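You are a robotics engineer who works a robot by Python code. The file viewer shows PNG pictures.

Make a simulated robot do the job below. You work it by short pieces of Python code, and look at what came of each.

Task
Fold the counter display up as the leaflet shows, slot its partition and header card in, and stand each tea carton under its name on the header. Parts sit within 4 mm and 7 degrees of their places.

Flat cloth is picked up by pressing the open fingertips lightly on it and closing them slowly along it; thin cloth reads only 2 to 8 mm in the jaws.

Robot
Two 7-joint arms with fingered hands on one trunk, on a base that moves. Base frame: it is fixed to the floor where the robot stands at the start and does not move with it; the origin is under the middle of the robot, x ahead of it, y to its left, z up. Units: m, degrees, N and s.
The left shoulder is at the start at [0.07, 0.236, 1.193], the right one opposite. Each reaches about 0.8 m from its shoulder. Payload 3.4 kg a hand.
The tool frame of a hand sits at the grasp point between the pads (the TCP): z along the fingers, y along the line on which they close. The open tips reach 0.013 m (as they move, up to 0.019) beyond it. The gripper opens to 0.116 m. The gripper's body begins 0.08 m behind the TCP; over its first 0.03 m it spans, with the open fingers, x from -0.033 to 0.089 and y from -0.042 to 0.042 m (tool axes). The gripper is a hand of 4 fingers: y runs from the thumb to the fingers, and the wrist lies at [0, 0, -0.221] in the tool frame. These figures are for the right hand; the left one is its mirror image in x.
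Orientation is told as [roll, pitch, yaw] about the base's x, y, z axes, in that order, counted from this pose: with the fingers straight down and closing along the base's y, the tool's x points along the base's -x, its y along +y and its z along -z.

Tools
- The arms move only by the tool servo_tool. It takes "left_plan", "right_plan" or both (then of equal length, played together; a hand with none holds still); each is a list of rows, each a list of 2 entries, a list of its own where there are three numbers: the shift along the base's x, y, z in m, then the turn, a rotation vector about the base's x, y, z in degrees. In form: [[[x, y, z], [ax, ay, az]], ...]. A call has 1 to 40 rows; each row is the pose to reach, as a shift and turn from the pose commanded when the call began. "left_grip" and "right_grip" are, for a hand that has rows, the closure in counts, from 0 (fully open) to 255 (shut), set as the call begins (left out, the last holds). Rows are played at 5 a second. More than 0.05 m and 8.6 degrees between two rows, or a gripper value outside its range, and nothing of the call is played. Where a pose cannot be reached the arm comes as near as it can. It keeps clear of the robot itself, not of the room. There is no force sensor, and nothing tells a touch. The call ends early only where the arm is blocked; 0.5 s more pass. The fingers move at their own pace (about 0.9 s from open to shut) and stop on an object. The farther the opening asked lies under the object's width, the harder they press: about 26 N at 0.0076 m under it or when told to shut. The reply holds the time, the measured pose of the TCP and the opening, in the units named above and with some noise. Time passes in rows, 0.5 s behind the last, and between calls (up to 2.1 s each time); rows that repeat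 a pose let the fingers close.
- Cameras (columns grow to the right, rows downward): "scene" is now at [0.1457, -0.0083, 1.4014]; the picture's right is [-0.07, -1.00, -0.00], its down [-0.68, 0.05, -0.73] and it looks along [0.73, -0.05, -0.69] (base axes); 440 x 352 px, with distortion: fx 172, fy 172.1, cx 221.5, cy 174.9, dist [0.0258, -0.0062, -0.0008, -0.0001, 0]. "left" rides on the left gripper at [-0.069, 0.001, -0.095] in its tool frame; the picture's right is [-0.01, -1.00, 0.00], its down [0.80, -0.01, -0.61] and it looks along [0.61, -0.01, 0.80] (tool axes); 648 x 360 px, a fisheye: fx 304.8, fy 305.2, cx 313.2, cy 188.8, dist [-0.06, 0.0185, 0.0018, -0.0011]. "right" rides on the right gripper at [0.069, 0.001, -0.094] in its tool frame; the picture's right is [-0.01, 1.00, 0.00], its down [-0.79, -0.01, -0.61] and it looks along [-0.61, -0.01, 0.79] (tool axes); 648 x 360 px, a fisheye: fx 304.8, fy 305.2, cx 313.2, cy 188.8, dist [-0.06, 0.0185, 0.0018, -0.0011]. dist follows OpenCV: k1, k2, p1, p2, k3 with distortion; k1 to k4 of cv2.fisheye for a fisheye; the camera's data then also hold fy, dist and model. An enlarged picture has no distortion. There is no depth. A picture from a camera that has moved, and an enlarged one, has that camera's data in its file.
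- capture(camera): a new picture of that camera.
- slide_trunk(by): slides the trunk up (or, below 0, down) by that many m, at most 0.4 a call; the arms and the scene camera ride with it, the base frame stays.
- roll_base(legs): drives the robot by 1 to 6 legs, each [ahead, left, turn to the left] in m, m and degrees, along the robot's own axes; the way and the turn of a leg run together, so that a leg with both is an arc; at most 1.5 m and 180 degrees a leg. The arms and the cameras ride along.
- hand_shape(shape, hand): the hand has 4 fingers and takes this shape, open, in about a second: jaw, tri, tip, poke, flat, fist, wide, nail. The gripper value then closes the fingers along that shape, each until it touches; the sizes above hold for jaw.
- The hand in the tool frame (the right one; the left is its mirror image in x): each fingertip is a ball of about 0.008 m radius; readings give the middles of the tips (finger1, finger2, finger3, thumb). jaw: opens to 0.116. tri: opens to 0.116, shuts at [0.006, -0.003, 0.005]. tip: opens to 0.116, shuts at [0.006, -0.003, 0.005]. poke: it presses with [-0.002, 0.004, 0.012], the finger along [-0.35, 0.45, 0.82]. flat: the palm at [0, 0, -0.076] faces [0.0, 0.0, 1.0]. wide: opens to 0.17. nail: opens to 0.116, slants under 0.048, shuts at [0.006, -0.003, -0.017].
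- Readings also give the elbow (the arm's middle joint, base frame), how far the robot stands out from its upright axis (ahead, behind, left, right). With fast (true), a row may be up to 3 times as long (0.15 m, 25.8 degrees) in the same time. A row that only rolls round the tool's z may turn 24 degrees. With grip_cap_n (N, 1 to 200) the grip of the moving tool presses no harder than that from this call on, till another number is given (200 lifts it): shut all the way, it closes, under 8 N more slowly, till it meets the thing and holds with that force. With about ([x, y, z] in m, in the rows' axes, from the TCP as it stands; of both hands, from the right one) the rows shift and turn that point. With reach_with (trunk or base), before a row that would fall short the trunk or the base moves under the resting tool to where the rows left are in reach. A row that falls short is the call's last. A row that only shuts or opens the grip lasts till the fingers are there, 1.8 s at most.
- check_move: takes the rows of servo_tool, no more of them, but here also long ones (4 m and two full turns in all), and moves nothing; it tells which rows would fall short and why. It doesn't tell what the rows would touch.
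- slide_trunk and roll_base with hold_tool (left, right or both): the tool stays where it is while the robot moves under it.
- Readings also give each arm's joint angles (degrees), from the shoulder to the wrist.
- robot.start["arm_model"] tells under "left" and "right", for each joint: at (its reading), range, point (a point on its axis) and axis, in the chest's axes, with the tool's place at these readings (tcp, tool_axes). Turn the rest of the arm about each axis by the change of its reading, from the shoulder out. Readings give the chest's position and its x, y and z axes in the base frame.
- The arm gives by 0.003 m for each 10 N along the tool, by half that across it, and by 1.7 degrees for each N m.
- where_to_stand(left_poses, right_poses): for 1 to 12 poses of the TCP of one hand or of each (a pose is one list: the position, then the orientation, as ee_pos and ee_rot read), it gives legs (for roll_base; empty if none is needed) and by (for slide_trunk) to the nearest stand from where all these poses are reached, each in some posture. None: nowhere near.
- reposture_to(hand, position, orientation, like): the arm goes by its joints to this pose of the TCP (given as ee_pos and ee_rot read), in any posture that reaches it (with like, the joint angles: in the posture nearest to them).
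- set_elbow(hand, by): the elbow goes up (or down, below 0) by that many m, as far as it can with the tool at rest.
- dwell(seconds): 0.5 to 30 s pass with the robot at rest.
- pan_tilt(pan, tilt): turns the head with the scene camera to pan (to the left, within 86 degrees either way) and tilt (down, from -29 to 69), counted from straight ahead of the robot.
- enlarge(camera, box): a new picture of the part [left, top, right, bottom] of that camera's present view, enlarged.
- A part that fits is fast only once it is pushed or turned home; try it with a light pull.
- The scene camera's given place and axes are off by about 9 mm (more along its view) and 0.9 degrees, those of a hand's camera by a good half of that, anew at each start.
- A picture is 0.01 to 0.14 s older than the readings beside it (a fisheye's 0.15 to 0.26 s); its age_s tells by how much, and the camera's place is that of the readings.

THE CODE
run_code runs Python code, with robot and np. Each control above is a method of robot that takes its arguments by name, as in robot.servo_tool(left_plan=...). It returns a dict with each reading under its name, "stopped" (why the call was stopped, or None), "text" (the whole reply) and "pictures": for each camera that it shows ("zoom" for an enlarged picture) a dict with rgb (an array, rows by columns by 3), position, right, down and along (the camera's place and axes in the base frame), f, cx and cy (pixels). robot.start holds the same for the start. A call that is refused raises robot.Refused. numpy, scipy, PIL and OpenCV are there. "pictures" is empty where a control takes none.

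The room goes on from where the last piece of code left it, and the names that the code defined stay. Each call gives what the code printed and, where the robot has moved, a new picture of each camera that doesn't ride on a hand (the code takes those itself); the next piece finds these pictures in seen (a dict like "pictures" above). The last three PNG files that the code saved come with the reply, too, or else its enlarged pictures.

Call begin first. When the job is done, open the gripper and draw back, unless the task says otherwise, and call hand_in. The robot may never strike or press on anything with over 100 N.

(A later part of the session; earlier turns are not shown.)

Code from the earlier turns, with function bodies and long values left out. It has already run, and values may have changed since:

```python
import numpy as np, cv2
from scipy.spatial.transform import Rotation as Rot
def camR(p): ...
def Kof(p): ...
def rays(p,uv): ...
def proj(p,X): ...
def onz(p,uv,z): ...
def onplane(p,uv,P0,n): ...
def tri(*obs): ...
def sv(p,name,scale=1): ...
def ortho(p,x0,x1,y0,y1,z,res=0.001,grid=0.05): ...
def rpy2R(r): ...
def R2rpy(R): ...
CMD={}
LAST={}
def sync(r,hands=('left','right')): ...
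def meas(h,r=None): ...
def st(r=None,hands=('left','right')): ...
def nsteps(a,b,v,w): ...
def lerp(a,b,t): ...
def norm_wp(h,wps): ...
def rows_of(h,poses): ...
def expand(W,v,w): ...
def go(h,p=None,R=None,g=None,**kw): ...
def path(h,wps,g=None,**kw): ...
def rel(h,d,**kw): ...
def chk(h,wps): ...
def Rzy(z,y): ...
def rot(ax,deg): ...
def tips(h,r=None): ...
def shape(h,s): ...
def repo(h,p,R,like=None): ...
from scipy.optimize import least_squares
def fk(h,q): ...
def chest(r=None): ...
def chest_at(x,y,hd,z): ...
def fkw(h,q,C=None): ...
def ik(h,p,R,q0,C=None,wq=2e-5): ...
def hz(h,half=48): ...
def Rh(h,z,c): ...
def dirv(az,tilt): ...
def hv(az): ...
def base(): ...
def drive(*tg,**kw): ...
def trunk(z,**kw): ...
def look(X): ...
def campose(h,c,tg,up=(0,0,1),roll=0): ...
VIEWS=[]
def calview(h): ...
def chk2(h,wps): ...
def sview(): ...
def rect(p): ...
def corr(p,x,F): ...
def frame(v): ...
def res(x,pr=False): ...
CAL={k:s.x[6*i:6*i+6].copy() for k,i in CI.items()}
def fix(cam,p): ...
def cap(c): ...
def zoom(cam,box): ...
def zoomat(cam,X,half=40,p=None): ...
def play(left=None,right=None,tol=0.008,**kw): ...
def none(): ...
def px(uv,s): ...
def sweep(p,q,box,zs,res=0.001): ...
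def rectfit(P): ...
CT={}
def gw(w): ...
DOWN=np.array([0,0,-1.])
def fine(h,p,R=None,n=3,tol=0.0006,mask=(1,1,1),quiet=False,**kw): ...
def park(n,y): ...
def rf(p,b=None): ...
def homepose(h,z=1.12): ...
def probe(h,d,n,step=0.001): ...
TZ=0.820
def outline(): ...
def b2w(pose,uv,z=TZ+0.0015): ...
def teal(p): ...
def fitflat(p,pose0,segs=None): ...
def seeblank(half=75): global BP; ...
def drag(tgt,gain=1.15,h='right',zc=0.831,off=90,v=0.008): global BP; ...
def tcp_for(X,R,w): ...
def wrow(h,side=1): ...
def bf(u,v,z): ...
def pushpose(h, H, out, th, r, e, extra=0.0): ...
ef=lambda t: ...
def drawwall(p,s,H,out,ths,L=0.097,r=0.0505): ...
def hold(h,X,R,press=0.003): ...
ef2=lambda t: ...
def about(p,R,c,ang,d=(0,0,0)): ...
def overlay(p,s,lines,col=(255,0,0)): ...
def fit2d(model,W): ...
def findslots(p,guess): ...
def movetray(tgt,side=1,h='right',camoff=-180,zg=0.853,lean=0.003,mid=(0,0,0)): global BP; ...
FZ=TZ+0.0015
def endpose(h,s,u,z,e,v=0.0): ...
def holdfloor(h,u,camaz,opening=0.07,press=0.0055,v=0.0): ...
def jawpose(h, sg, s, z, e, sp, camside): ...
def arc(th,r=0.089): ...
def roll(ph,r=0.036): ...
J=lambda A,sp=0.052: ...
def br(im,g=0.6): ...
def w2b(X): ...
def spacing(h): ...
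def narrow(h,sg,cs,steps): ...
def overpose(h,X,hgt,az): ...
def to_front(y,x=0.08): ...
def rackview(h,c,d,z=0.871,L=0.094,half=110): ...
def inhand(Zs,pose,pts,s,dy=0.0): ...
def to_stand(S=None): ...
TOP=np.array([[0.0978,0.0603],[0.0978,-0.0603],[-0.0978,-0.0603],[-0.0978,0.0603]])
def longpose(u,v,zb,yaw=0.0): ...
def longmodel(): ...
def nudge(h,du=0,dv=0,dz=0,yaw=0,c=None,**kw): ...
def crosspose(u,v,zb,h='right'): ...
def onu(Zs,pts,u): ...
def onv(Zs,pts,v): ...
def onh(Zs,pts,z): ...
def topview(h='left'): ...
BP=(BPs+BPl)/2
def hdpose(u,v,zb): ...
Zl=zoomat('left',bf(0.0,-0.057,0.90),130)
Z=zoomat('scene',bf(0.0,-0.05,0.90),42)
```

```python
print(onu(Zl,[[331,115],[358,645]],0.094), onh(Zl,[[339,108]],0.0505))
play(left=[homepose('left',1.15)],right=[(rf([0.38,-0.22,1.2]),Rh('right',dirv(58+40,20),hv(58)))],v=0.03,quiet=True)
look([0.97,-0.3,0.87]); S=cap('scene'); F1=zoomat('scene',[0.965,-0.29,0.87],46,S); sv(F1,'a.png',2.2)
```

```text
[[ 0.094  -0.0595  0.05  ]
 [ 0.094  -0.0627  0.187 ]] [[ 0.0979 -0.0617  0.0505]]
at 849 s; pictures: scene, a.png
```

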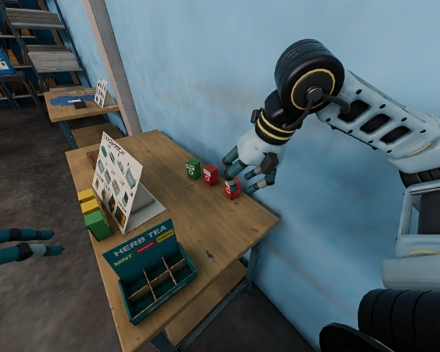

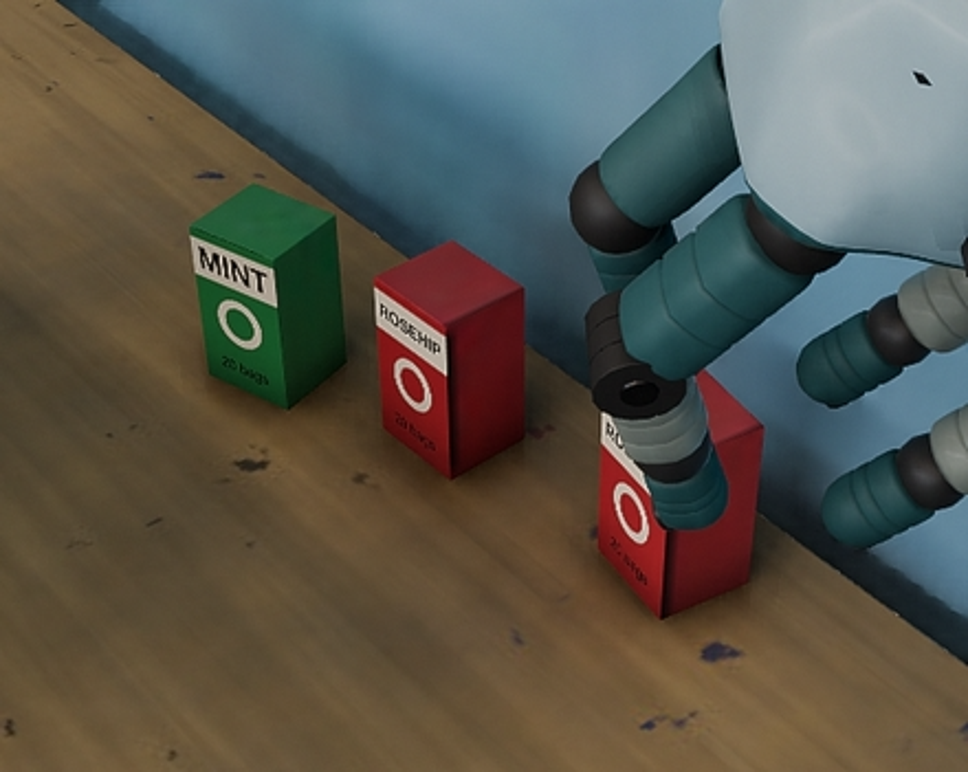

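```python
def cart3(Zs,pts,s,z=None):
    A,B,C=onz(Zs,px(pts,s),TZ if z is None else z)   # front-left, front-right, back-right
    d=A-B; e=C-B; a=np.degrees(np.arctan2(d[1],d[0]))-90; a2=np.degrees(np.arctan2(e[1],e[0])); az=(a+a2)/2
    c=(A+C)/2; print(c,round(az,1),round(a-a2,1),np.linalg.norm(d).round(4),np.linalg.norm(e).round(4)); return c,az
FC={'g2':cart3(F1,[[210,374],[288,408],[346,364]],2.2),'r1':cart3(F1,[[384,431],[452,479],[524,435]],2.2),'r2':cart3(F1,[[598,549],[662,618],[749,582]],2.2)}
q0=LAST['r']['right_joint angles']
for b in ((0.68,-0.95,110),(0.68,-0.94,125),(0.70,-0.93,135),(0.72,-0.92,150)):
    C=chest_at(*b,1.12); s=[]
    for n,(c,az) in FC.items():
        for ti in (0,15,30):
            R=Rh('right',dirv(az+90,ti),hv(az+90))
            R2=Rh('right',dirv(az+90,ti),hv(az-90))
            best=None
            for RR in (R,R2):
                q,e=ik('right',np.array([c[0],c[1],0.90]),RR,[60,60,-60,60,-90,70,0],C)
                if e<0.002: best=(q,fkw('right',q,C)[2][3]); break
            if best: s.append((n,ti,np.round(best[0]).astype(int).tolist(),np.round(best[1],2).tolist())); break
    print(b); [print('  ',x) for x in s]
none()
```

```text
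[ 0.9242 -0.1559  0.82  ] 17.0 3.0 0.0557 0.0487
[ 0.9678 -0.2626  0.82  ] 5.2 0.5 0.0545 0.0519
[ 0.9912 -0.412   0.82  ] -8.5 2.6 0.056 0.0504
(0.68, -0.95, 110)
   ('g2', 30, [75, 52, -66, 47, -103, 63, -94], [1.0, -0.56, 1.08])
   ('r1', 0, [81, 53, -70, 47, -102, 95, -83], [1.01, -0.56, 1.1])
   ('r2', 0, [60, 90, -60, 101, -90, 90, -50], [1.12, -0.69, 1.12])
(0.68, -0.94, 125)
   ('g2', 15, [72, 70, -62, 48, -100, 79, -96], [0.97, -0.51, 1.1])
   ('r1', 0, [61, 87, -59, 70, -92, 91, -78], [1.03, -0.56, 1.11])
   ('r2', 0, [64, 121, -75, 111, -81, 78, -56], [1.1, -0.69, 1.18])
(0.7, -0.93, 135)
   ('g2', 0, [78, 72, -65, 32, -103, 94, -103], [0.92, -0.46, 1.11])
   ('r1', 0, [61, 107, -71, 80, -80, 83, -76], [1.04, -0.56, 1.15])
   ('r2', 0, [69, 138, -84, 117, -79, 76, -58], [1.08, -0.69, 1.19])
(0.72, -0.92, 150)
   ('g2', 0, [62, 103, -75, 50, -78, 85, -99], [0.94, -0.46, 1.14])
   ('r1', 0, [72, 130, -87, 86, -78, 80, -80], [1.02, -0.56, 1.17])
at 849 s; pictures: none, as the robot has not moved
```

```python
go('left',rf([0.33,0.30,1.15]),Rh('left',dirv(78,10),hv(78+40)),quiet=True)
to_front(-0.30,0.06)
look([0.47,-0.2,0.88]); S=cap('scene')
Zc=zoomat('scene',[0.435,-0.17,0.88],48,S); sv(Zc,'a.png',2)
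Zf=zoomat('scene',[0.515,-0.245,0.872],18,S); sv(Zf,'b.png',2)
```

```text
base [0.0483, -0.2983, -0.0] chest [0.0555, -0.3037, 1.2202] None
at 860 s; pictures: scene, a.png, b.png
```

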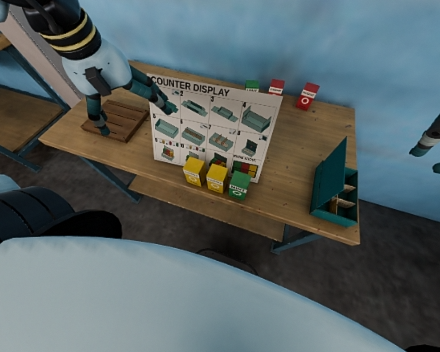

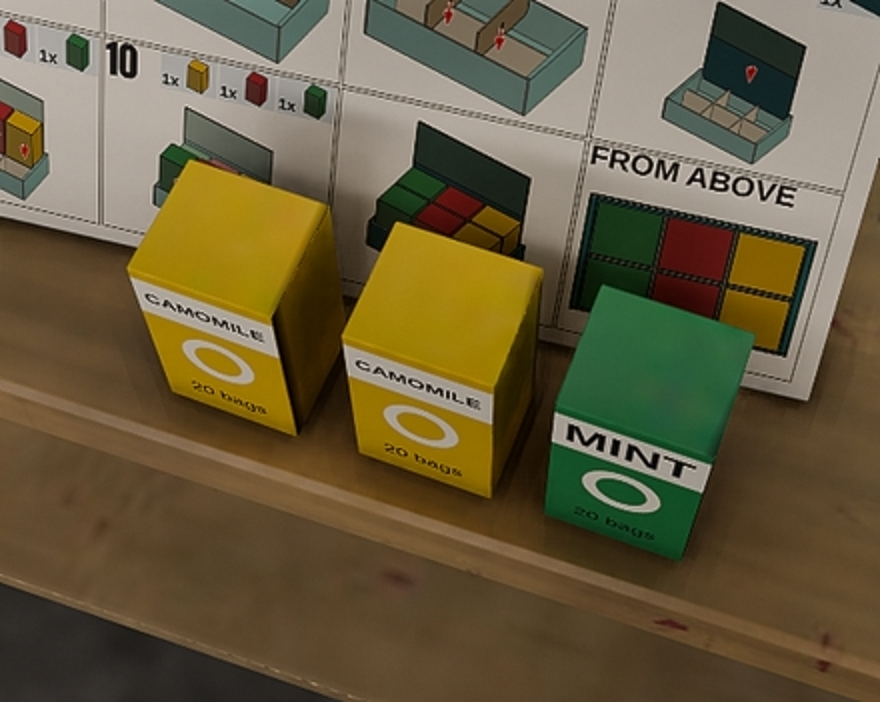

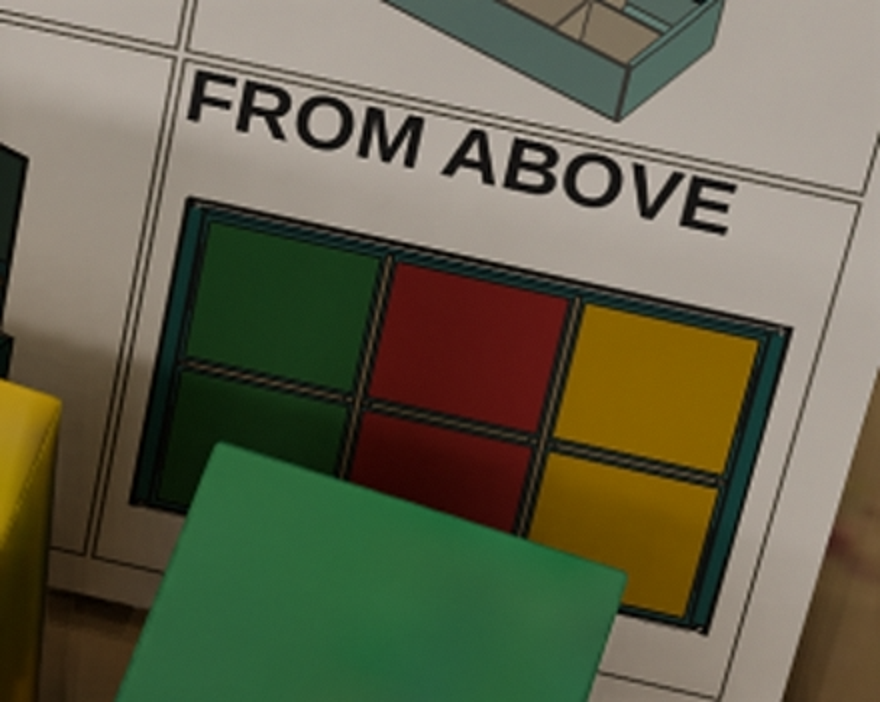

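```python
Hm=cv2.getPerspectiveTransform(np.float32([[188,197],[793,327],[706,635],[131,504]]),np.float32([[0.1025,-0.0615],[-0.1025,-0.0615],[-0.1025,0.0615],[0.1025,0.0615]]))
print(cv2.perspectiveTransform(np.float32([[[640,463],[260,381],[585,303],[760,340],[723,472],[552,437],[546,452],[718,490],[685,617],[577,298],[389,257],[660,308]]]),Hm)[0])
for n,q in dict(y1=[[128,267],[272,311],[329,206],[188,158]],y2=[[343,336],[496,389],[543,268],[397,223]],g1=[[554,405],[713,457],[753,335],[602,285]]).items():
    CT[n]=rectfit(onz(Zc,px(q,2),TZ+0.100)); print(n,CT[n])
def shiftcarton(n,y):
    c,a,_,_=CT[n]; Rg=Rh('right',DOWN,hv(a-90)); R1=Rh('right',DOWN,hv(-90))
    W=[([c[0]-0.01,c[1],1.0],Rg),([c[0],c[1],0.945],Rg)]
    assert chk2('right',W+[([c[0],c[1],0.905],Rg),([0.434,y,0.905],R1)])
    path('right',W,g=gw(0.075),v=0.035,quiet=True)
    go('right',[c[0],c[1],0.905],v=0.012,hold=1,quiet=True)
    r=go('right',g=255,cap_n=8,hold=3,quiet=True); z=meas('right')[0][2]
    assert 0.042<r['right_grip_width']<0.053
    path('right',[([c[0],c[1],0.912],Rg),([0.434,y,0.912],R1)],v=0.012,quiet=True,hold=1)
    go('right',[0.434,y,z+0.001],v=0.004,hold=1,quiet=True); rel('right',[0,0,z-0.0007-meas('right')[0][2]],hold=1,quiet=True)
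    go('right',g=gw(0.075),hold=2,quiet=True); p=meas('right')[0]; CT[n]=(np.array([p[0],p[1],0.92]),0.0,0,0); print(n,p)
    rel('right',[0,0,0.06],v=0.02,quiet=True)
go('right',[0.40,-0.38,1.1],Rh('right',DOWN,hv(-50)),quiet=True,v=0.035)
shiftcarton('g1',-0.285)
shiftcarton('y2',-0.187)
go('right',[0.40,-0.42,1.02],quiet=True)
Zc=zoomat('scene',[0.435,-0.19,0.88],52); sv(Zc,'a.png',1.6)
```

```text
[[-0.0657  0.0009]
 [ 0.0663  0.0017]
 [-0.0348 -0.054 ]
 [-0.0933 -0.0543]
 [-0.0932 -0.0027]
 [-0.0349 -0.0016]
 [-0.0342  0.0046]
 [-0.0932  0.0045]
 [-0.094   0.0563]
 [-0.0318 -0.0552]
 [ 0.0321 -0.0554]
 [-0.0591 -0.058 ]]
y1 (array([ 0.4335, -0.0879,  0.92  ]), np.float64(-0.4992870930609275), np.float64(0.05714575167093789), np.float64(0.049666635475863447))
y2 (array([ 0.4339, -0.1721,  0.92  ]), np.float64(-0.10440662776177156), np.float64(0.057253157919863205), np.float64(0.05136599934671985))
g1 (array([ 0.4344, -0.2507,  0.92  ]), np.float64(-0.508335076399381), np.float64(0.05674981526352804), np.float64(0.050984563355357414))
4 every row is in reach
g1 [ 0.4345 -0.2823  0.9036]
4 every row is in reach
y2 [ 0.4351 -0.1856  0.9051]
at 887 s; pictures: scene, a.png
```

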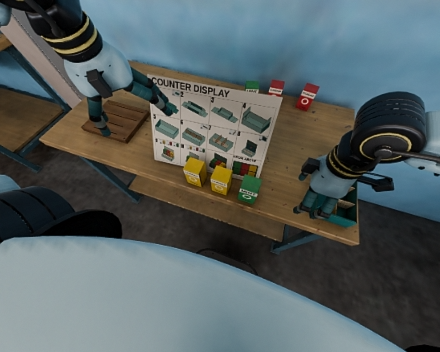

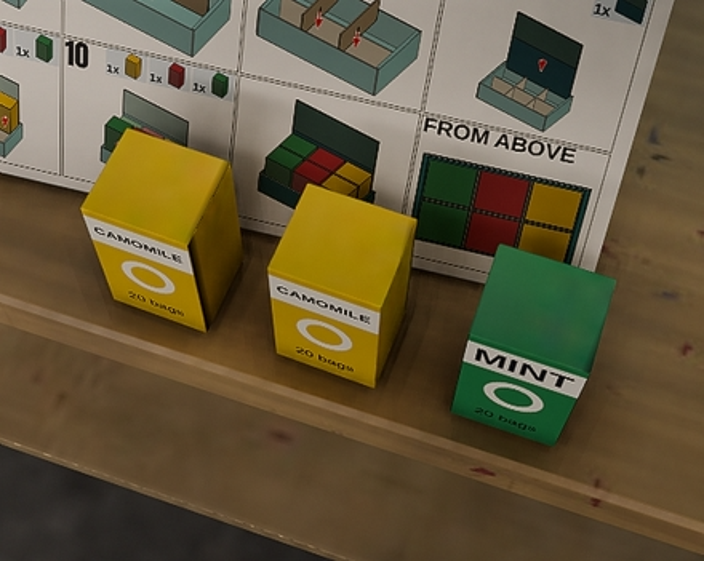

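```python
for n,q in dict(y1=[[82,210],[189,243],[230,165],[127,128]],y2=[[267,270],[381,306],[418,220],[309,183]],g1=[[468,336],[589,375],[617,279],[501,243]]).items():
    CT[n]=rectfit(onz(Zc,px(q,1.6),TZ+0.100)); print(n,CT[n])
HELD={}
def cgrasp(c,az,tilt,dz):
    # az: direction from the carton's front to its back; dz: mean depth of the tips under the top
    R=Rh('right',dirv(az,tilt),hv(az+180)); return np.array([c[0],c[1],TZ+0.100-dz])-R@np.array([0,0,0.0045]),R
def pick(c,az,tilt,dz,pre=(),op=0.075,lift=0.06):
    p,R=cgrasp(c,az,tilt,dz)
    W=list(pre)+[(p+[0,0,0.085],R),(p+[0,0,0.042],R)]
    assert chk2('right',W+[(p,R)])
    path('right',W,g=gw(op),v=0.03,quiet=True,hold=1)
    e=(meas('right')[0]-CMD['right'][0])*0.7
    go('right',p-e,v=0.01,hold=2,quiet=True)
    r=go('right',g=255,cap_n=8,hold=4,quiet=True); print('grip',r['right_grip_width'],meas('right')[0]-p,np.array(r['right_fingertips'])[:,1])
    assert 0.049<r['right_grip_width']<0.060
    HELD.update(tilt=tilt,dz=TZ+0.1-(meas('right')[0]+R@[0,0,0.0045])[2])
    rel('right',[0,0,lift],v=0.012,quiet=True,hold=1)
c,a,_,_=CT['g1']
pick(c,a,22,0.0155,pre=[([0.40,-0.34,1.02],Rh('right',dirv(0,10),hv(-130)))])
sv(cap('right'),'a.png'); st(hands=['right'])
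```

```text
y1 (array([ 0.4328, -0.0884,  0.92  ]), np.float64(-0.6189223537130478), np.float64(0.057107981349906634), np.float64(0.04993422030187661))
y2 (array([ 0.4339, -0.1864,  0.92  ]), np.float64(-0.9709998776705098), np.float64(0.05725139002262617), np.float64(0.05145603273780154))
g1 (array([ 0.4345, -0.2858,  0.92  ]), np.float64(-0.029829257458975612), np.float64(0.057261093440979384), np.float64(0.052582032685273096))
5 right hand would fall short: row 3 (row 3: joint 6, 7 at its end (1 is at the shoulder); short by 0.006 m and 5.0 degrees; another posture of the arm reaches the last pose; with reach_with the robot looks for a place from which the rows are in reach)
Traceback (most recent call last):
  File "code127", line 19, in <module>
    pick(c,a,22,0.0155,pre=[([0.40,-0.34,1.02],Rh('right',dirv(0,10),hv(-130)))])
    ~~~~^^^^^^^^^^^^^^^^^^^^^^^^^^^^^^^^^^^^^^^^^^^^^^^^^^^^^^^^^^^^^^^^^^^^^^^^^
  File "code127", line 10, in pick
    assert chk2('right',W+[(p,R)])
           ~~~~^^^^^^^^^^^^^^^^^^^
AssertionError
at 887 s; pictures: scene
```

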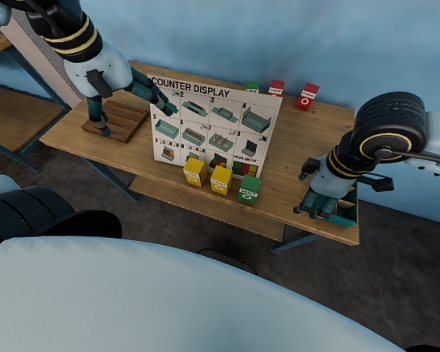

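```python
go('right',[0.40,-0.46,1.04],quiet=True)
drive((-0.02,-0.16,0))
pick(c,a,22,0.0155,pre=[([0.38,-0.30,1.02],Rh('right',dirv(0,10),hv(-130)))])
sv(cap('right'),'a.png'); st(hands=['right'])
```

```text
base [-0.0118, -0.1646, 0.1] chest [-0.0128, -0.1646, 1.224] None
5 every row is in reach
grip 0.0513 [-0.0007 -0.0017  0.0012] [ 0.0345  0.0351 -0.033  -0.0332]
right [ 0.432  -0.2862  0.9705] [-0.1, -21.8, -0.1] w 0.0513 err mm [-0.   1.1  1.8] deg [-0.1  0.2 -0.1] q [  81   46  -91  125 -121   84  171] elb [ 0.26 -0.58  1.19]
at 899 s; pictures: scene, a.png
```

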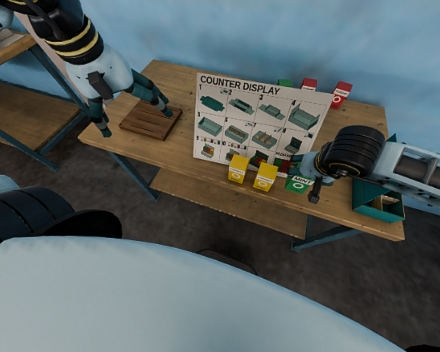

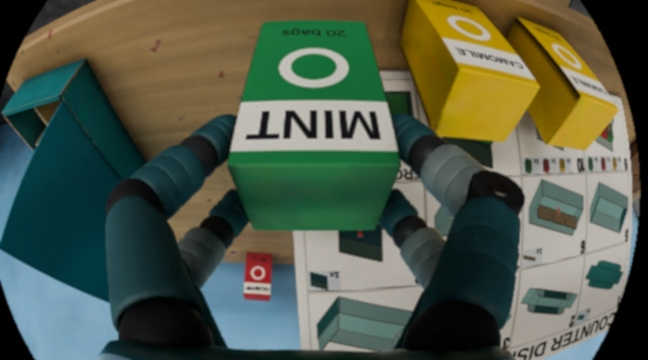

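```python
CW,CD,CH=0.0572,0.0512,0.100
# carton frame: x front->back, y to the left, z up; origin at the middle of the bottom
CP=np.array([[-CD/2,-CW/2,0],[-CD/2,CW/2,0],[-CD/2,-CW/2,CH],[-CD/2,CW/2,CH],[CD/2,-CW/2,CH],[CD/2,CW/2,CH]])
def fitcarton(P_,pose,uv,idx=None):
    p,R=pose; Rn=Rh('right',dirv(0,HELD['tilt']),hv(180)).T; tn=np.array([0,0,0.0045])-Rn@np.array([0,0,CH-HELD['dz']])
    M=CP if idx is None else CP[idx]
    def mod(x):
        Q=Rn@Rot.from_rotvec(x[:3]).as_matrix(); return tn+Rn@x[3:],Q
    def f(x):
        t,Q=mod(x); return np.r_[(proj(P_,p+(t+M@Q.T)@R.T)-np.array(uv)).ravel(),x[:3]*20]
    s=least_squares(f,np.zeros(6),x_scale=0.001); HELD['t'],HELD['Q']=mod(s.x)
    print('in hand: rot',np.round(np.degrees(s.x[:3]),1),'shift mm',np.round(s.x[3:]*1000,1),'res',np.abs(s.fun[:-3]).max().round(1))
fitcarton(cap('right'),meas('right'),[[262,22],[364,20],[229,153],[398,152],[245,229],[377,229]])
def cellpose(u,v,zb):
    Rw=rot([0,0,1],BP[2]-90); R=Rw@HELD['Q'].T; return bf(u,v,FZ+zb)-R@HELD['t'],R
def cartonnow():
    p,R=meas('right'); c=w2b(p+R@HELD['t'])[0]; a=np.degrees(Rot.from_matrix(rot([0,0,1],-BP[2]+90)@R@HELD['Q']).as_rotvec()); return c,a
go('right',[0.36,-0.32,1.02],Rh('right',dirv(90,22),hv(-90)),quiet=True)
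drive((-0.02,-0.58,0),(0.07,-0.62,5))
look([0.54,-0.565,0.85])
Z=zoomat('scene',bf(0,0,0.87),40); sv(overlay(Z,2,[b2w(BP,TOP,FZ+0.0505)]),'a.png')
W=[cellpose(0.064,0.06,0.09),cellpose(0.064,-0.027,0.062)]
chk2('right',W+[cellpose(0.064,-0.027,0.0)]); st(hands=['right'])
```

```text
in hand: rot [-0.3 -3.6 -0.8] shift mm [ 1.9  0.1 -0.2] res 4.9
base [0.0652, -0.6136, 5.1] chest [0.068, -0.612, 1.2309] None
3 every row is in reach
right [ 0.4547 -0.7322  1.0198] [-0.1, -21.7, 95.0] w 0.0513 err mm [ 2.   0.3 -1.3] deg [-0.   0.1  0. ] q [ 84  70 -85 129 -80  72  58] elb [ 0.3  -1.07  1.22]
at 908 s; pictures: scene, a.png
```

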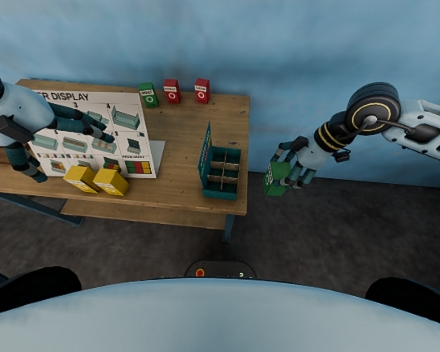

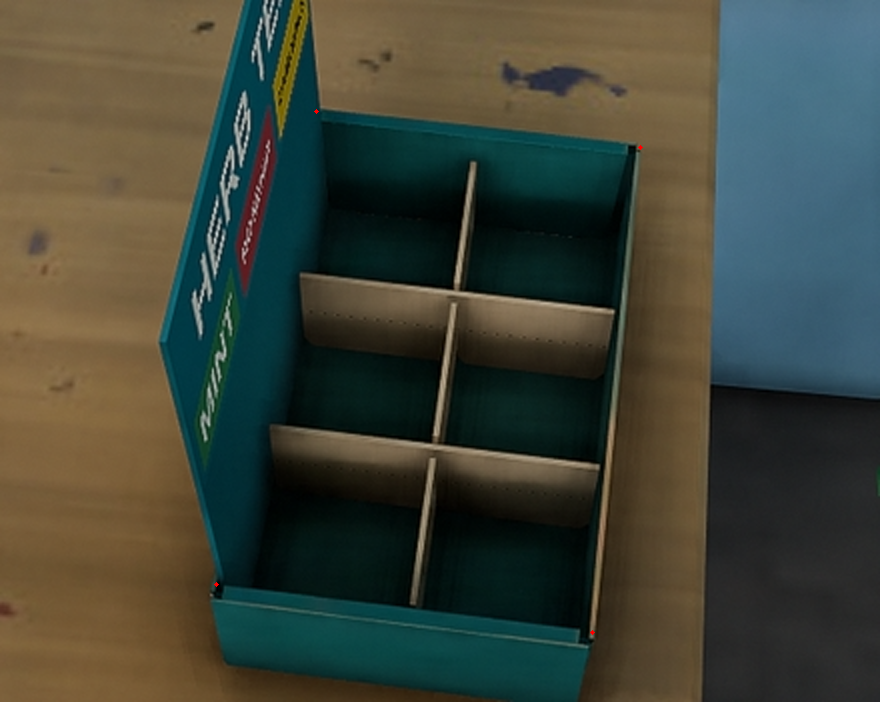

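```python
BPs=fit2d(TOP[[0,1,3]],onz(Z,px([[592,638],[215,590],[638,149]],2),FZ+0.0505)); BPs[2]%=360
fitcarton(cap('right'),meas('right'),[[262,22],[364,20],[229,166],[398,165],[245,229],[377,229]])
W=[cellpose(0.064,0.06,0.09),cellpose(0.064,-0.026,0.064)]
path('right',W[:1],v=0.02,quiet=True); path('right',W[1:],v=0.012,hold=2)
Pr=cap('right')
def cartmodel():
    p,R=meas('right'); allp=np.vstack([CP,[[CD/2,-CW/2,0],[CD/2,CW/2,0]]]); return p+(HELD['t']+allp@HELD['Q'].T)@R.T
GRID=np.array([[0.0314,0.0578],[-0.0314,0.0578],[0.0314,0.0017],[-0.0314,0.0017],[0.0895,0.0025],[-0.0895,0.001],[0.0314,-0.054],[-0.0314,-0.054]])
sv(overlay(Pr,2,[cartmodel(),b2w(BP,TOP,FZ+0.0505),b2w(BP,GRID,FZ+0.0456)])[:560,250:1100],'a.png')
Z=zoomat('scene',bf(0.05,-0.02,0.90),32); sv(overlay(Z,1.6,[cartmodel(),b2w(BP,TOP,FZ+0.0505),b2w(BP,GRID,FZ+0.0456)]),'b.png')
```

```text
fit [ 0.54   -0.5673] 179.22423209836526 res mm 0.5
in hand: rot [-0.2 -0.6 -0.9] shift mm [ 1.9  2.8 -0.1] res 6.1
right [ 0.4839 -0.543   0.9747] [0.3, -21.5, 89.8] w 0.051 err mm [ 2.6  0.1 -0.8] deg [0.1 0.1 0. ] q [ 80  28 -90 106 -97  67  83] elb [ 0.42 -0.92  1.19]
at 912 s; pictures: scene, a.png, b.png
```

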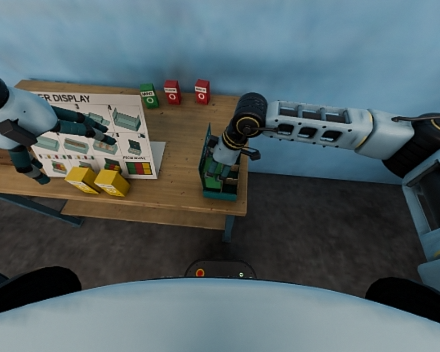

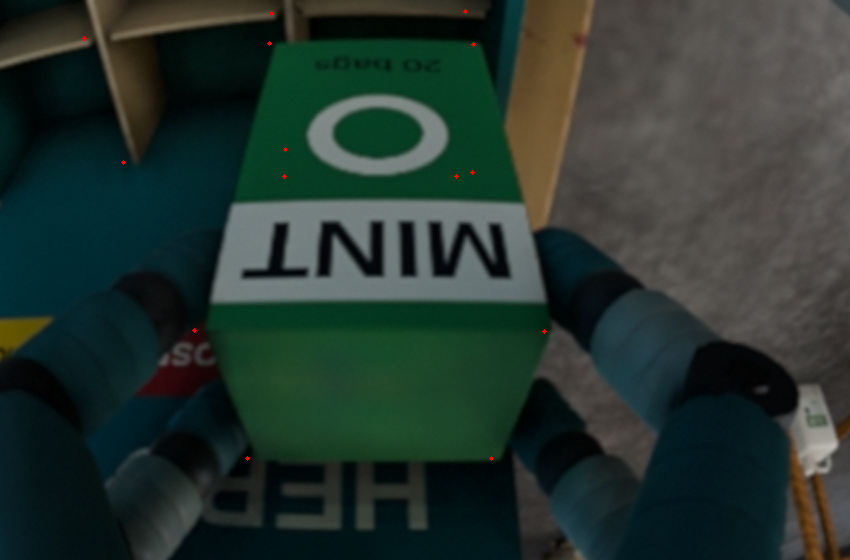

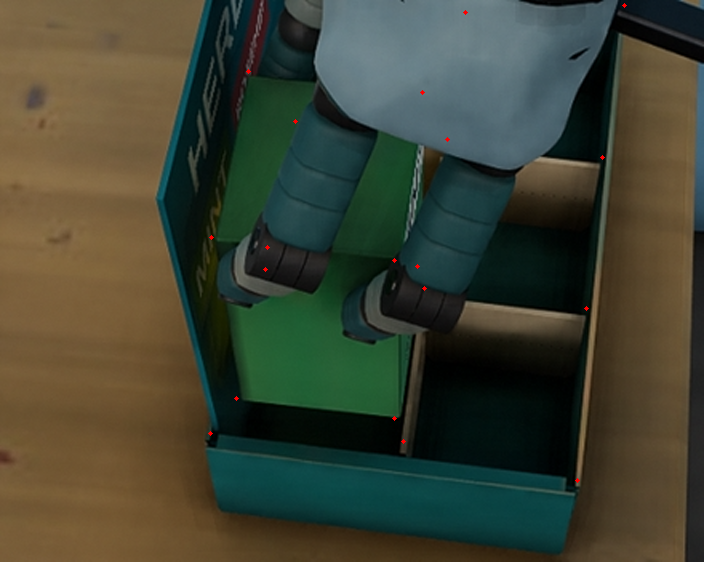

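```python
def _avg(h):
    ts=[];Rs=[]
    for hh,P_,pose in VIEWS:
        if hh!=h: continue
        q=corr(P_,CAL[h],pose[1]); ts.append((q['position']-pose[0])@pose[1]); Rs.append(pose[1].T@camR(q).T)
    return np.mean(ts,0),Rot.from_matrix(Rs).mean().as_matrix(),np.std(ts,0)
TC={h:_avg(h) for h in ('left','right')}; print(TC['right'])
def toolpose(P_,h='right'):
    R=camR(P_).T@TC[h][1].T; return P_['position']-R@TC[h][0],R
def fitcarton(P_,uv):
    p,R=toolpose(P_); Rn=Rh('right',dirv(0,HELD['tilt']),hv(180)).T; tn=np.array([0,0,0.0045])-Rn@np.array([0,0,CH-HELD['dz']])
    def mod(x):
        Q=Rn@Rot.from_rotvec(np.radians(x[:3])).as_matrix(); return tn+Rn@x[3:]/1000,Q
    def f(x):
        t,Q=mod(x); return np.r_[(proj(P_,p+(t+CP@Q.T)@R.T)-np.array(uv)).ravel(),x[:3]*0.5]
    s=least_squares(f,np.zeros(6)); HELD['t'],HELD['Q']=mod(s.x)
    print('in hand: rot',np.round(s.x[:3],1),'shift mm',np.round(s.x[3:],1),'res',np.round(s.fun[:-3],1))
uv=px(np.array([[274,44],[481,40],[207,331],[550,329],[257,460],[500,460]])+[250,0],2)
fitcarton(Pr,uv); print(toolpose(Pr)[0],meas('right')[0])
Z2=zoomat('right',bf(0.05,0.0,0.90),130); sv(Z2,'a.png',1.2)
```

```text
(array([ 0.0705,  0.0025, -0.0995]), array([[-0.0044, -0.7937, -0.6083],
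       [ 1.    , -0.0022, -0.0044],
       [ 0.0021, -0.6083,  0.7937]]), array([0.0012, 0.0008, 0.001 ]))
in hand: rot [-0.1 -0.5  0.1] shift mm [1.2 2.2 0.4] res [ 0.5  0.  -0.7  1.5 -1.7  0.4  1.3  0.6  0.3 -1.   0.3 -1.5]
[ 0.4812 -0.5422  0.9741] [ 0.4839 -0.543   0.9747]
at 912 s; pictures: a.png
```

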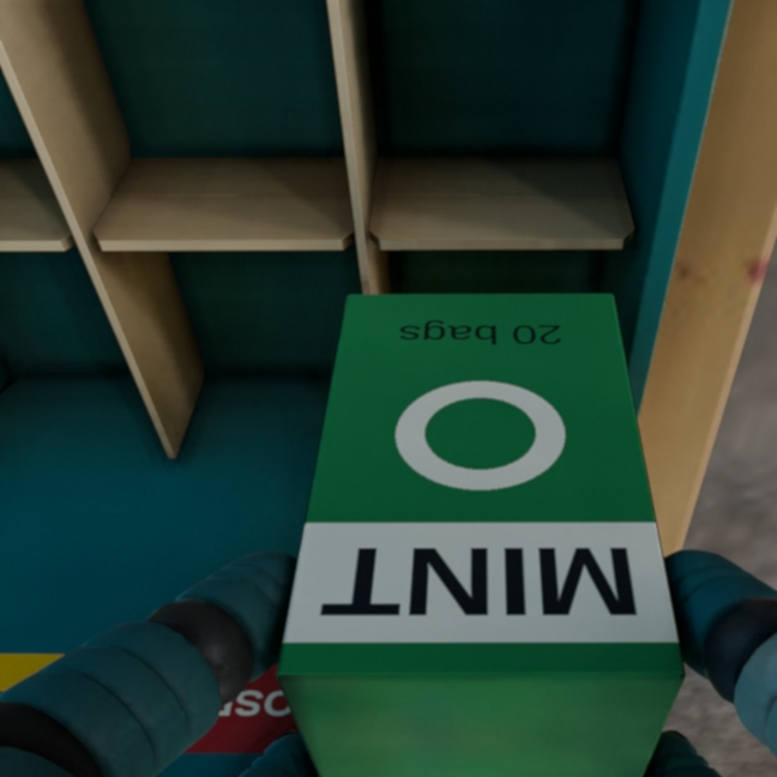

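```python
c_,a_=cartonnow(); print(c_,a_)
print('carton',onh(Z2,px([[348,295],[613,294]],1.2),c_[2]))
print('grid',onh(Z2,px([[362,243],[500,245],[82,247],[171,457],[335,5]],1.2),0.0456),'flap',onh(Z2,px([[652,245],[697,20]],1.2),0.051))
none()
```

```text
[ 0.0609 -0.0255  0.0636] [0.2143 0.0446 1.0494]
carton [[ 0.0353 -0.001   0.0636]
 [ 0.0918 -0.0002  0.0636]]
grid [[ 0.0371  0.001   0.0456]
 [ 0.068   0.0009  0.0456]
 [-0.0259 -0.0005  0.0456]
 [-0.0262 -0.0557  0.0456]
 [ 0.0372  0.0387  0.0456]] flap [[0.1009 0.0036 0.051 ]
 [0.1008 0.0388 0.051 ]]
at 912 s; pictures: none, as the robot has not moved
```

```python
nudge('right',0.0055,-0.0027,-0.007,v=0.003,hold=3,quiet=True)
Z2=zoomat('right',bf(0.05,0.0,0.89),130); Z=zoomat('scene',bf(0.06,-0.02,0.88),22); c_,a_=cartonnow(); print(c_,a_)
sv(np.hstack([Z2['rgb'][:500],cv2.resize(Z['rgb'],None,fx=1.425,fy=1.425,interpolation=cv2.INTER_CUBIC)[:500]]),'a.png')
```

```text
[ 0.0679 -0.03    0.0566] [ 0.3079 -0.0546  1.1863]
at 913 s; pictures: scene, a.png
```

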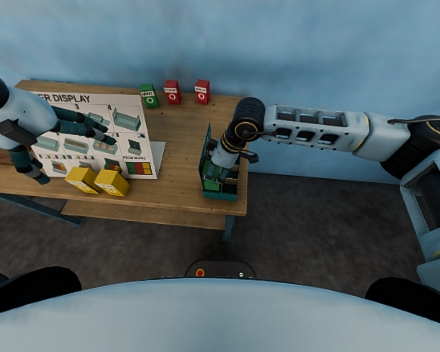

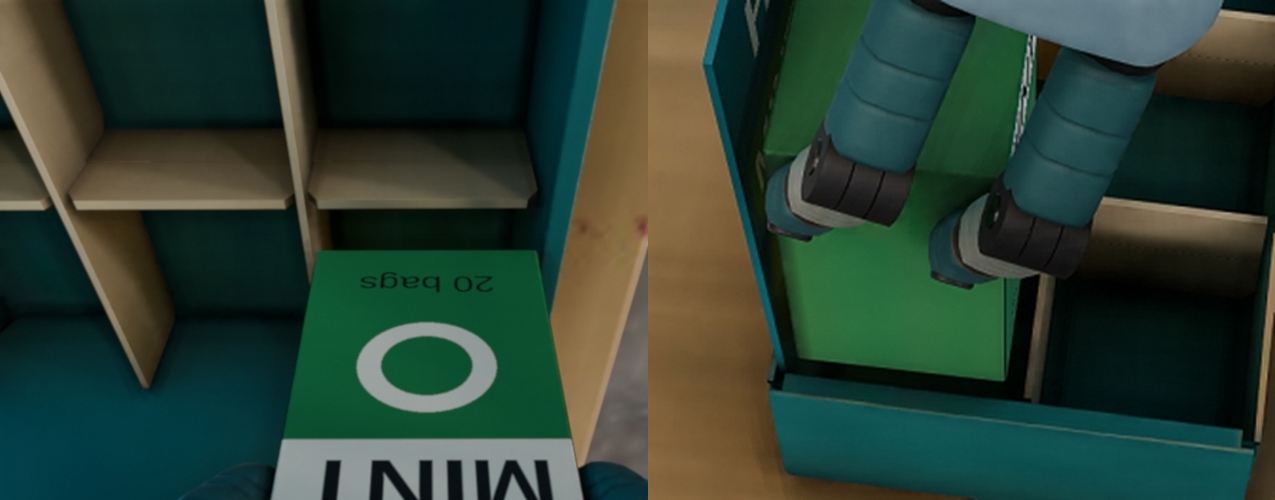

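```python
A=onh(Z2,[[317,252],[537,251]],c_[2]); G_=onh(Z2,[[301,205],[430,205]],0.0456); F_=onh(Z2,[[556,205]],0.051)
du=(G_[0,0]+0.001+F_[0,0])/2-A[:,0].mean(); print('hand: du',du,'front gap',G_[1,1]-0.001-A[:,1].mean())
A=onh(Z,px([[147,358],[357,381]],1.425),c_[2]); G_=onh(Z,px([[385,370]],1.425),0.0456); Hh=onh(Z,px([[137,368]],1.425),0.051)
fg=G_[0,1]-0.001-A[1,1]; print('scene: front gap',fg,'back gap',A[0,1]-Hh[0,1],A)
assert abs(du)<0.003
nudge('right',du*0.7,np.clip(fg-0.003,-0.002,0.002),-0.004,v=0.003,quiet=True)
def sink(zs,lim=2.6):
    e0=None
    for z in zs:
        nudge('right',0,0,z-cmdz(),v=0.004,hold=1,quiet=True); e=(meas('right')[0]-CMD['right'][0])*1000; print(np.round(e,1),np.round(cartonnow()[0],4),end=' | ')
        if e[2]>lim: print('contact'); return False
    print(); return True
def cmdz(): p,R=CMD['right']; return (p+R@HELD['t'])[2]-FZ
sink([0.04,0.025,0.01,0.003,0.001,-0.0005,-0.002])
Z=zoomat('scene',bf(0.04,-0.02,0.87),30); sv(Z,'a.png',1.3)
```

```text
hand: du 0.00030077327044529534 front gap 0.004838989445423732
scene: front gap 0.004755071664415725 back gap 0.0028635424767402204 [[ 0.096  -0.0547  0.0566]
 [ 0.095  -0.0027  0.0566]]
[ 1.4  0.3 -0.2] [ 0.068  -0.0268  0.0399] | [ 1.2  0.2 -0.6] [ 0.0682 -0.0267  0.0245] | [ 1.6  1.5 -0.3] [ 0.0678 -0.028   0.0098] | [ 2.   0.7 -0.5] [ 0.0674 -0.0272  0.0026] | [ 2.1  0.7 -0.9] [ 0.0673 -0.0272  0.0002] | [1.9 0.6 0.3] [ 0.0672 -0.0272 -0.0002] | [ 1.5 -0.5  1.4] [ 0.0676 -0.0261 -0.0006] |
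at 920 s; pictures: scene, a.png
```

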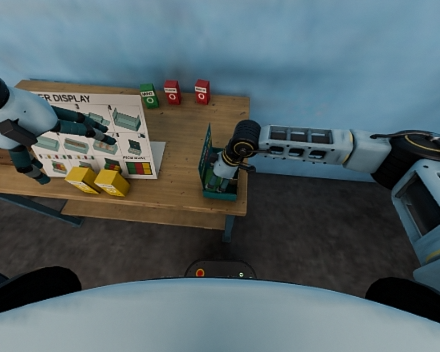

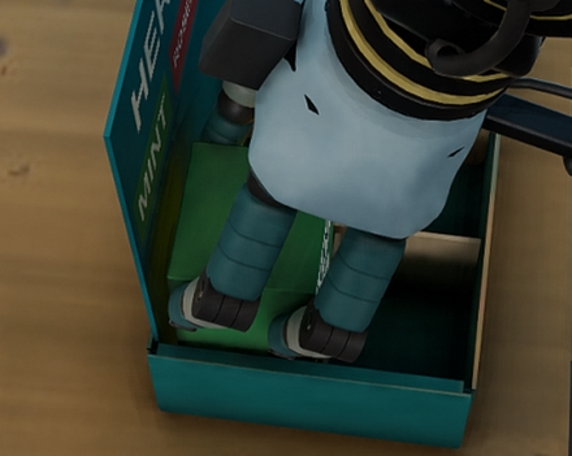

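```python
def release(op=0.072,up=0.06):
    nudge('right',0,0,0.001,quiet=True)
    go('right',g=gw(op),hold=4,quiet=True)
    nudge('right',0,0.008,0.03,v=0.008,quiet=True); nudge('right',0,0.04,up,v=0.02,quiet=True)
def fetch_front(n,tilt,dz,by):
    go('right',rf([0.37,-0.15,1.04]),Rh('right',dirv(45,15),hv(-120)),quiet=True)
    drive((-0.02,base()[1],0),(-0.02,by,0))
    c,a,_,_=CT[n]
    pick(c,a,tilt,dz,pre=[([0.38,c[1]-0.01,1.03],Rh('right',dirv(0,10),hv(-130)))])
    go('right',[0.36,by-0.15,1.02],Rh('right',dirv(90,tilt),hv(-90)),quiet=True)
    drive((-0.02,-0.58,0),(0.07,-0.62,5)); look([0.54,-0.565,0.85])
def nominal():
    Rn=Rh('right',dirv(0,HELD['tilt']),hv(180)).T; HELD['Q']=Rn@rot([0,0,1],0.5); HELD['t']=np.array([0,0,0.0045])-Rn@(np.array([0,0,CH-HELD['dz']])-[0.001,0.002,0])
def above(u,v,zb=0.062,zin=0.125):
    W=[cellpose(u,v+0.09,zin),cellpose(u,v+0.01,zin),cellpose(u,v,zb)]
    assert chk2('right',W+[cellpose(u,v,0.0)])
    path('right',W[:2],v=0.02,quiet=True); path('right',W[2:],v=0.01,hold=3,quiet=True)
def views(u,v):
    global Z2,Z,c_,a_
    c_,a_=cartonnow(); print(c_,a_)
    Z2=zoomat('right',bf(u,v+0.027,FZ+c_[2]+0.012),130); Z=zoomat('scene',bf(u,v,FZ+c_[2]+0.01),24)
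    sv(np.hstack([Z2['rgb'][:500],cv2.resize(Z['rgb'],None,fx=1.425,fy=1.425,interpolation=cv2.INTER_CUBIC)[:500]]),'a.png')
release()
fetch_front('y2',22,0.0155,-0.06)
nominal(); above(-0.060,-0.027,zin=0.09); views(-0.064,-0.027)
```

```text
base [-0.024, -0.0645, 0.4] chest [-0.0208, -0.0629, 1.2364] None
5 every row is in reach
grip 0.0517 [ 0.0004 -0.0002 -0.0007] [ 0.0347  0.0353 -0.0332 -0.0324]
base [0.0688, -0.627, 4.8] chest [0.0688, -0.6242, 1.2418] None
4 every row is in reach
[-0.0603 -0.027   0.0602] [-0.0015 -0.2     0.1512]
at 953 s; pictures: scene, a.png
```

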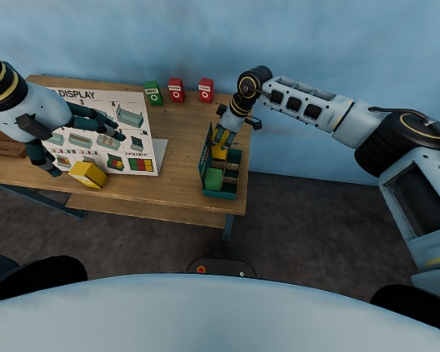

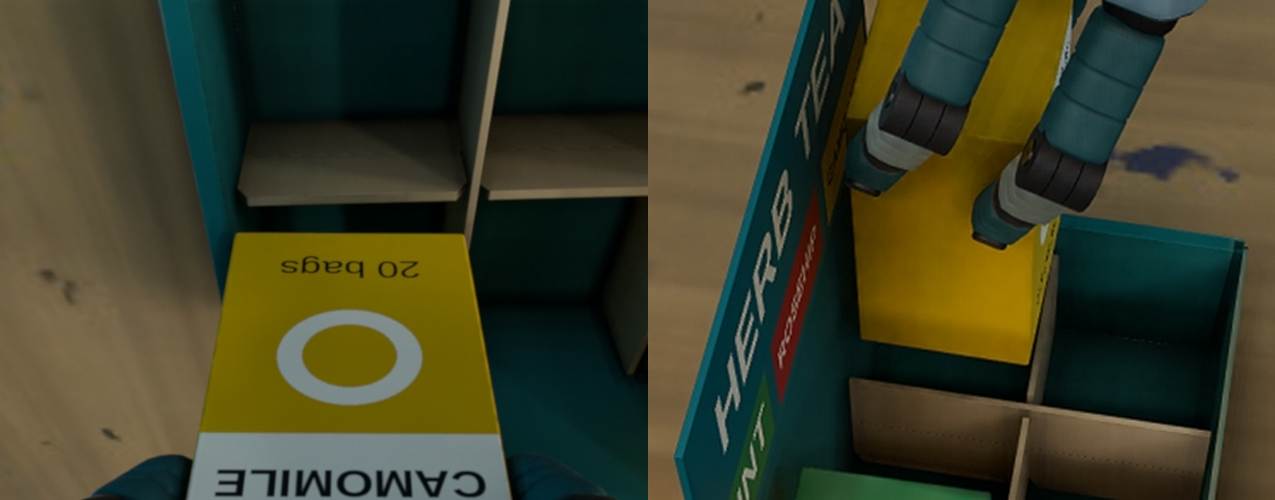

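```python
def offs(cart,sideA,sideB,longs,front=True,zA=0.0456,zB=0.0456):
    # cart: the carton's lower front corners; sideA/B: inner edges of the cell's sides; longs: two points on the cell's front rim (its middle)
    A=onh(Z2,cart,c_[2]); a=onh(Z2,[sideA],zA)[0]; b=onh(Z2,[sideB],zB)[0]; Lg=onh(Z2,longs,0.0456 if front else 0.0505)
    ang=lambda P:np.degrees(np.arctan((P[1,1]-P[0,1])/(P[1,0]-P[0,0])))
    vl=np.interp(A[:,0].mean(),np.sort(Lg[:,0]),Lg[np.argsort(Lg[:,0]),1])
    o=((a[0]+b[0])/2-A[:,0].mean(),vl-0.001-A[:,1].mean(),ang(Lg)-ang(A))
    print('du %.4f front gap %.4f yaw %.2f'%o,'cell',abs(a[0]-b[0]).round(4),'carton',abs(A[0,0]-A[1,0]).round(4)); return o
o=offs([[235,234],[464,236]],[222,201],[469,196],[[250,201],[640,192]],zA=0.051)
A=onh(Z,px([[213,338],[383,364]],1.425),c_[2]); G_=onh(Z,px([[203,378],[560,433],[381,405],[390,365]],1.425),0.0456); print(A,G_)
none()
```

```text
du -0.0006 front gap 0.0005 yaw 1.67 cell 0.0632 carton 0.0572
[[-0.0333 -0.0515  0.0602]
 [-0.033   0.0007  0.0602]] [[-0.0282 -0.0542  0.0456]
 [-0.0275  0.0563  0.0456]
 [-0.028   0.0013  0.0456]
 [-0.0431  0.0016  0.0456]]
at 953 s; pictures: none, as the robot has not moved
```

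```python
def ccen(): p,R=CMD['right']; return p+R@HELD['t']
nudge('right',0,-0.0028,-0.005,0.9,c=ccen(),v=0.003,hold=1,quiet=True)
ok=sink([0.046,0.04,0.025,0.01,0.003,0.001,-0.0005,-0.002])
Z=zoomat('scene',bf(-0.02,-0.02,0.87),32); sv(Z,'a.png',1.3)
assert cartonnow()[0][2]<0.003
release()
```

```text
[0.8 1.1 0.1] [-0.0607 -0.0312  0.0461] | [ 1.8  1.8 -1.8] [-0.0618 -0.032   0.0382] | [ 1.5  0.2 -0.5] [-0.0616 -0.0304  0.0245] | [ 1.6  1.9 -1.6] [-0.0615 -0.0321  0.0084] | [ 0.3  0.8 -1.3] [-0.0603 -0.0309  0.0017] | [-0.1  0.4  0.8] [-0.06   -0.0305  0.0018] | [-0.2  0.3  2. ] [-0.0599 -0.0304  0.0015] | [-0.1  0.2  3.3] [-0.0601 -0.0305  0.0013] | contact
at 966 s; pictures: scene, a.png
```

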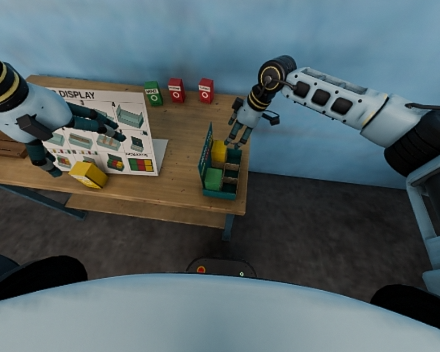

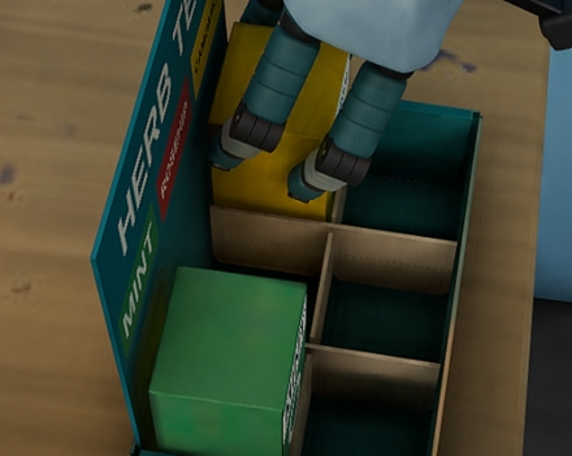

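```python
go('right',rf([0.38,-0.12,1.12]),Rh('right',DOWN,hv(base()[2]-70)),quiet=True)
drive((0.0,-0.66,0),(0.0,-0.95,0),(0.10,-1.0,60),(0.45,-0.99,88)); trunk(1.17); st()
def elbmax(p,R,b=None,zc=None):
    b=base() if b is None else b; zc=zc or LAST['r']['chest position'][2]
    S_=rf([0.067,-0.235,zc],b); Wr=p-0.221*R[:,2]; d=np.linalg.norm(Wr-S_); n=(Wr-S_)/d
    a=(0.275**2-0.305**2+d*d)/(2*d); rr=np.sqrt(max(0.275**2-a*a,0)); return round(d,3),round((S_+n*a)[0]+rr*np.sqrt(1-n[0]**2),3)
def dgrasp(c,az,tilt,dz=0.02):
    R=Rh('right',dirv(az+90,tilt),hv(az-90)); return np.array([c[0],c[1],TZ+0.100-dz])-R@np.array([0,0,0.0045]),R
for n,ti,b in (('r2',15,base()),('r1',28,(0.50,-0.95,100)),('g2',35,(0.55,-0.935,112)),('g2',45,(0.52,-0.94,105))):
    p,R=dgrasp(*FC[n],ti); print(n,elbmax(p,R,b),elbmax(p+[0,0,0.07],R,b),elbmax(np.array([0.80,-0.40,0.98]),R,b),elbmax(np.array([0.76,-0.5,0.98]),R,b))
look([0.95,-0.3,0.87]); F1=zoomat('scene',[0.965,-0.29,0.87],46); 
sv(overlay(F1,1.6,[np.array([[*(c[:2]+rot([0,0,1],az)[:2,:2]@np.array([sx*CD/2,sy*CW/2])),TZ+0.1] for sx in (-1,1) for sy in (-1,1)]) for c,az in FC.values()]),'a.png')
```

```text
base [0.4506, -0.9851, 87.7] chest [0.4504, -0.9806, 1.2428] None
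chest [0.45, -0.9817, 1.1748] None
left [ 0.1659 -0.6421  1.0785] [-6.4, -7.6, 128.6] w 0.1159 err mm [0. 0. 0.] deg [0. 0. 0.] q [ 135   89 -106  139  -75  102    2] elb [-0.05 -0.87  1.2 ]
right [ 0.5833 -0.6063  1.047 ] [0.1, 0.1, -162.0] w 0.0727 err mm [0. 0. 0.] deg [0. 0. 0.] q [100  44 -82 119 -77  99  57] elb [ 0.87 -0.71  1.22]
r2 (np.float64(0.547), np.float64(0.908)) (np.float64(0.544), np.float64(0.911)) (np.float64(0.483), np.float64(0.893)) (np.float64(0.377), np.float64(0.933))
r1 (np.float64(0.546), np.float64(0.927)) (np.float64(0.541), np.float64(0.933)) (np.float64(0.352), np.float64(0.981)) (np.float64(0.245), np.float64(0.993))
g2 (np.float64(0.558), np.float64(0.919)) (np.float64(0.551), np.float64(0.929)) (np.float64(0.28), np.float64(1.017)) (np.float64(0.173), np.float64(1.013))
g2 (np.float64(0.572), np.float64(0.886)) (np.float64(0.562), np.float64(0.907)) (np.float64(0.292), np.float64(1.005)) (np.float64(0.186), np.float64(0.996))
at 979 s; pictures: scene, a.png
```

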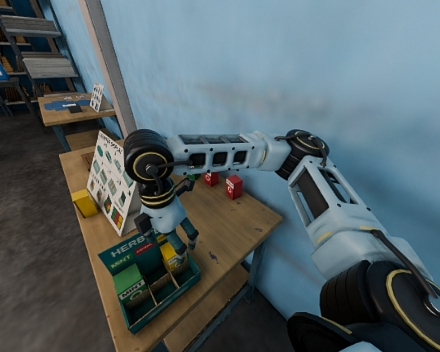

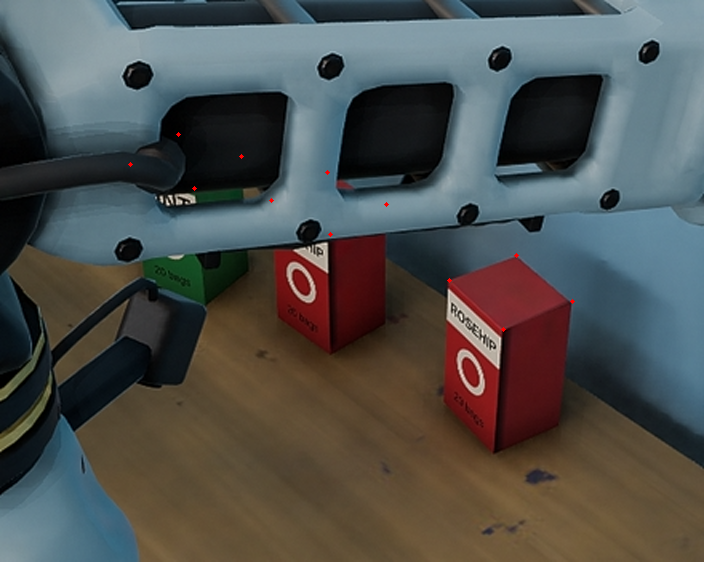

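```python
def dapproach(n,ti,pre):
    p,R=dgrasp(*FC[n],ti); W=pre+[(p+[0,0,0.10],R),(p+[0,0,0.05],R)]
    assert chk2('right',W+[(p,R)])
    path('right',W,g=gw(0.074),v=0.03,hold=2)
    c,az=FC[n]; P_=cap('right')
    sv(overlay(P_,1,[np.array([[*(c[:2]+rot([0,0,1],az)[:2,:2]@np.array([sx*CD/2,sy*CW/2])),TZ+0.1] for sx in (-1,1) for sy in (-1,1)])]),'a.png'); return p,R
p,R=dapproach('r2',15,[([0.80,-0.56,1.06],Rh('right',DOWN,hv(-45)))])
```

```text
6 every row is in reach
right [ 0.9923 -0.4129  0.9521] [0.0, -15.2, 81.3] w 0.0739 err mm [ 1.3  0.2 -2.2] deg [ 0.2 -0.  -0.2] q [ 87  60 -86  55 -92  75  92] elb [ 0.92 -0.77  1.17]
at 984 s; pictures: scene, a.png
```

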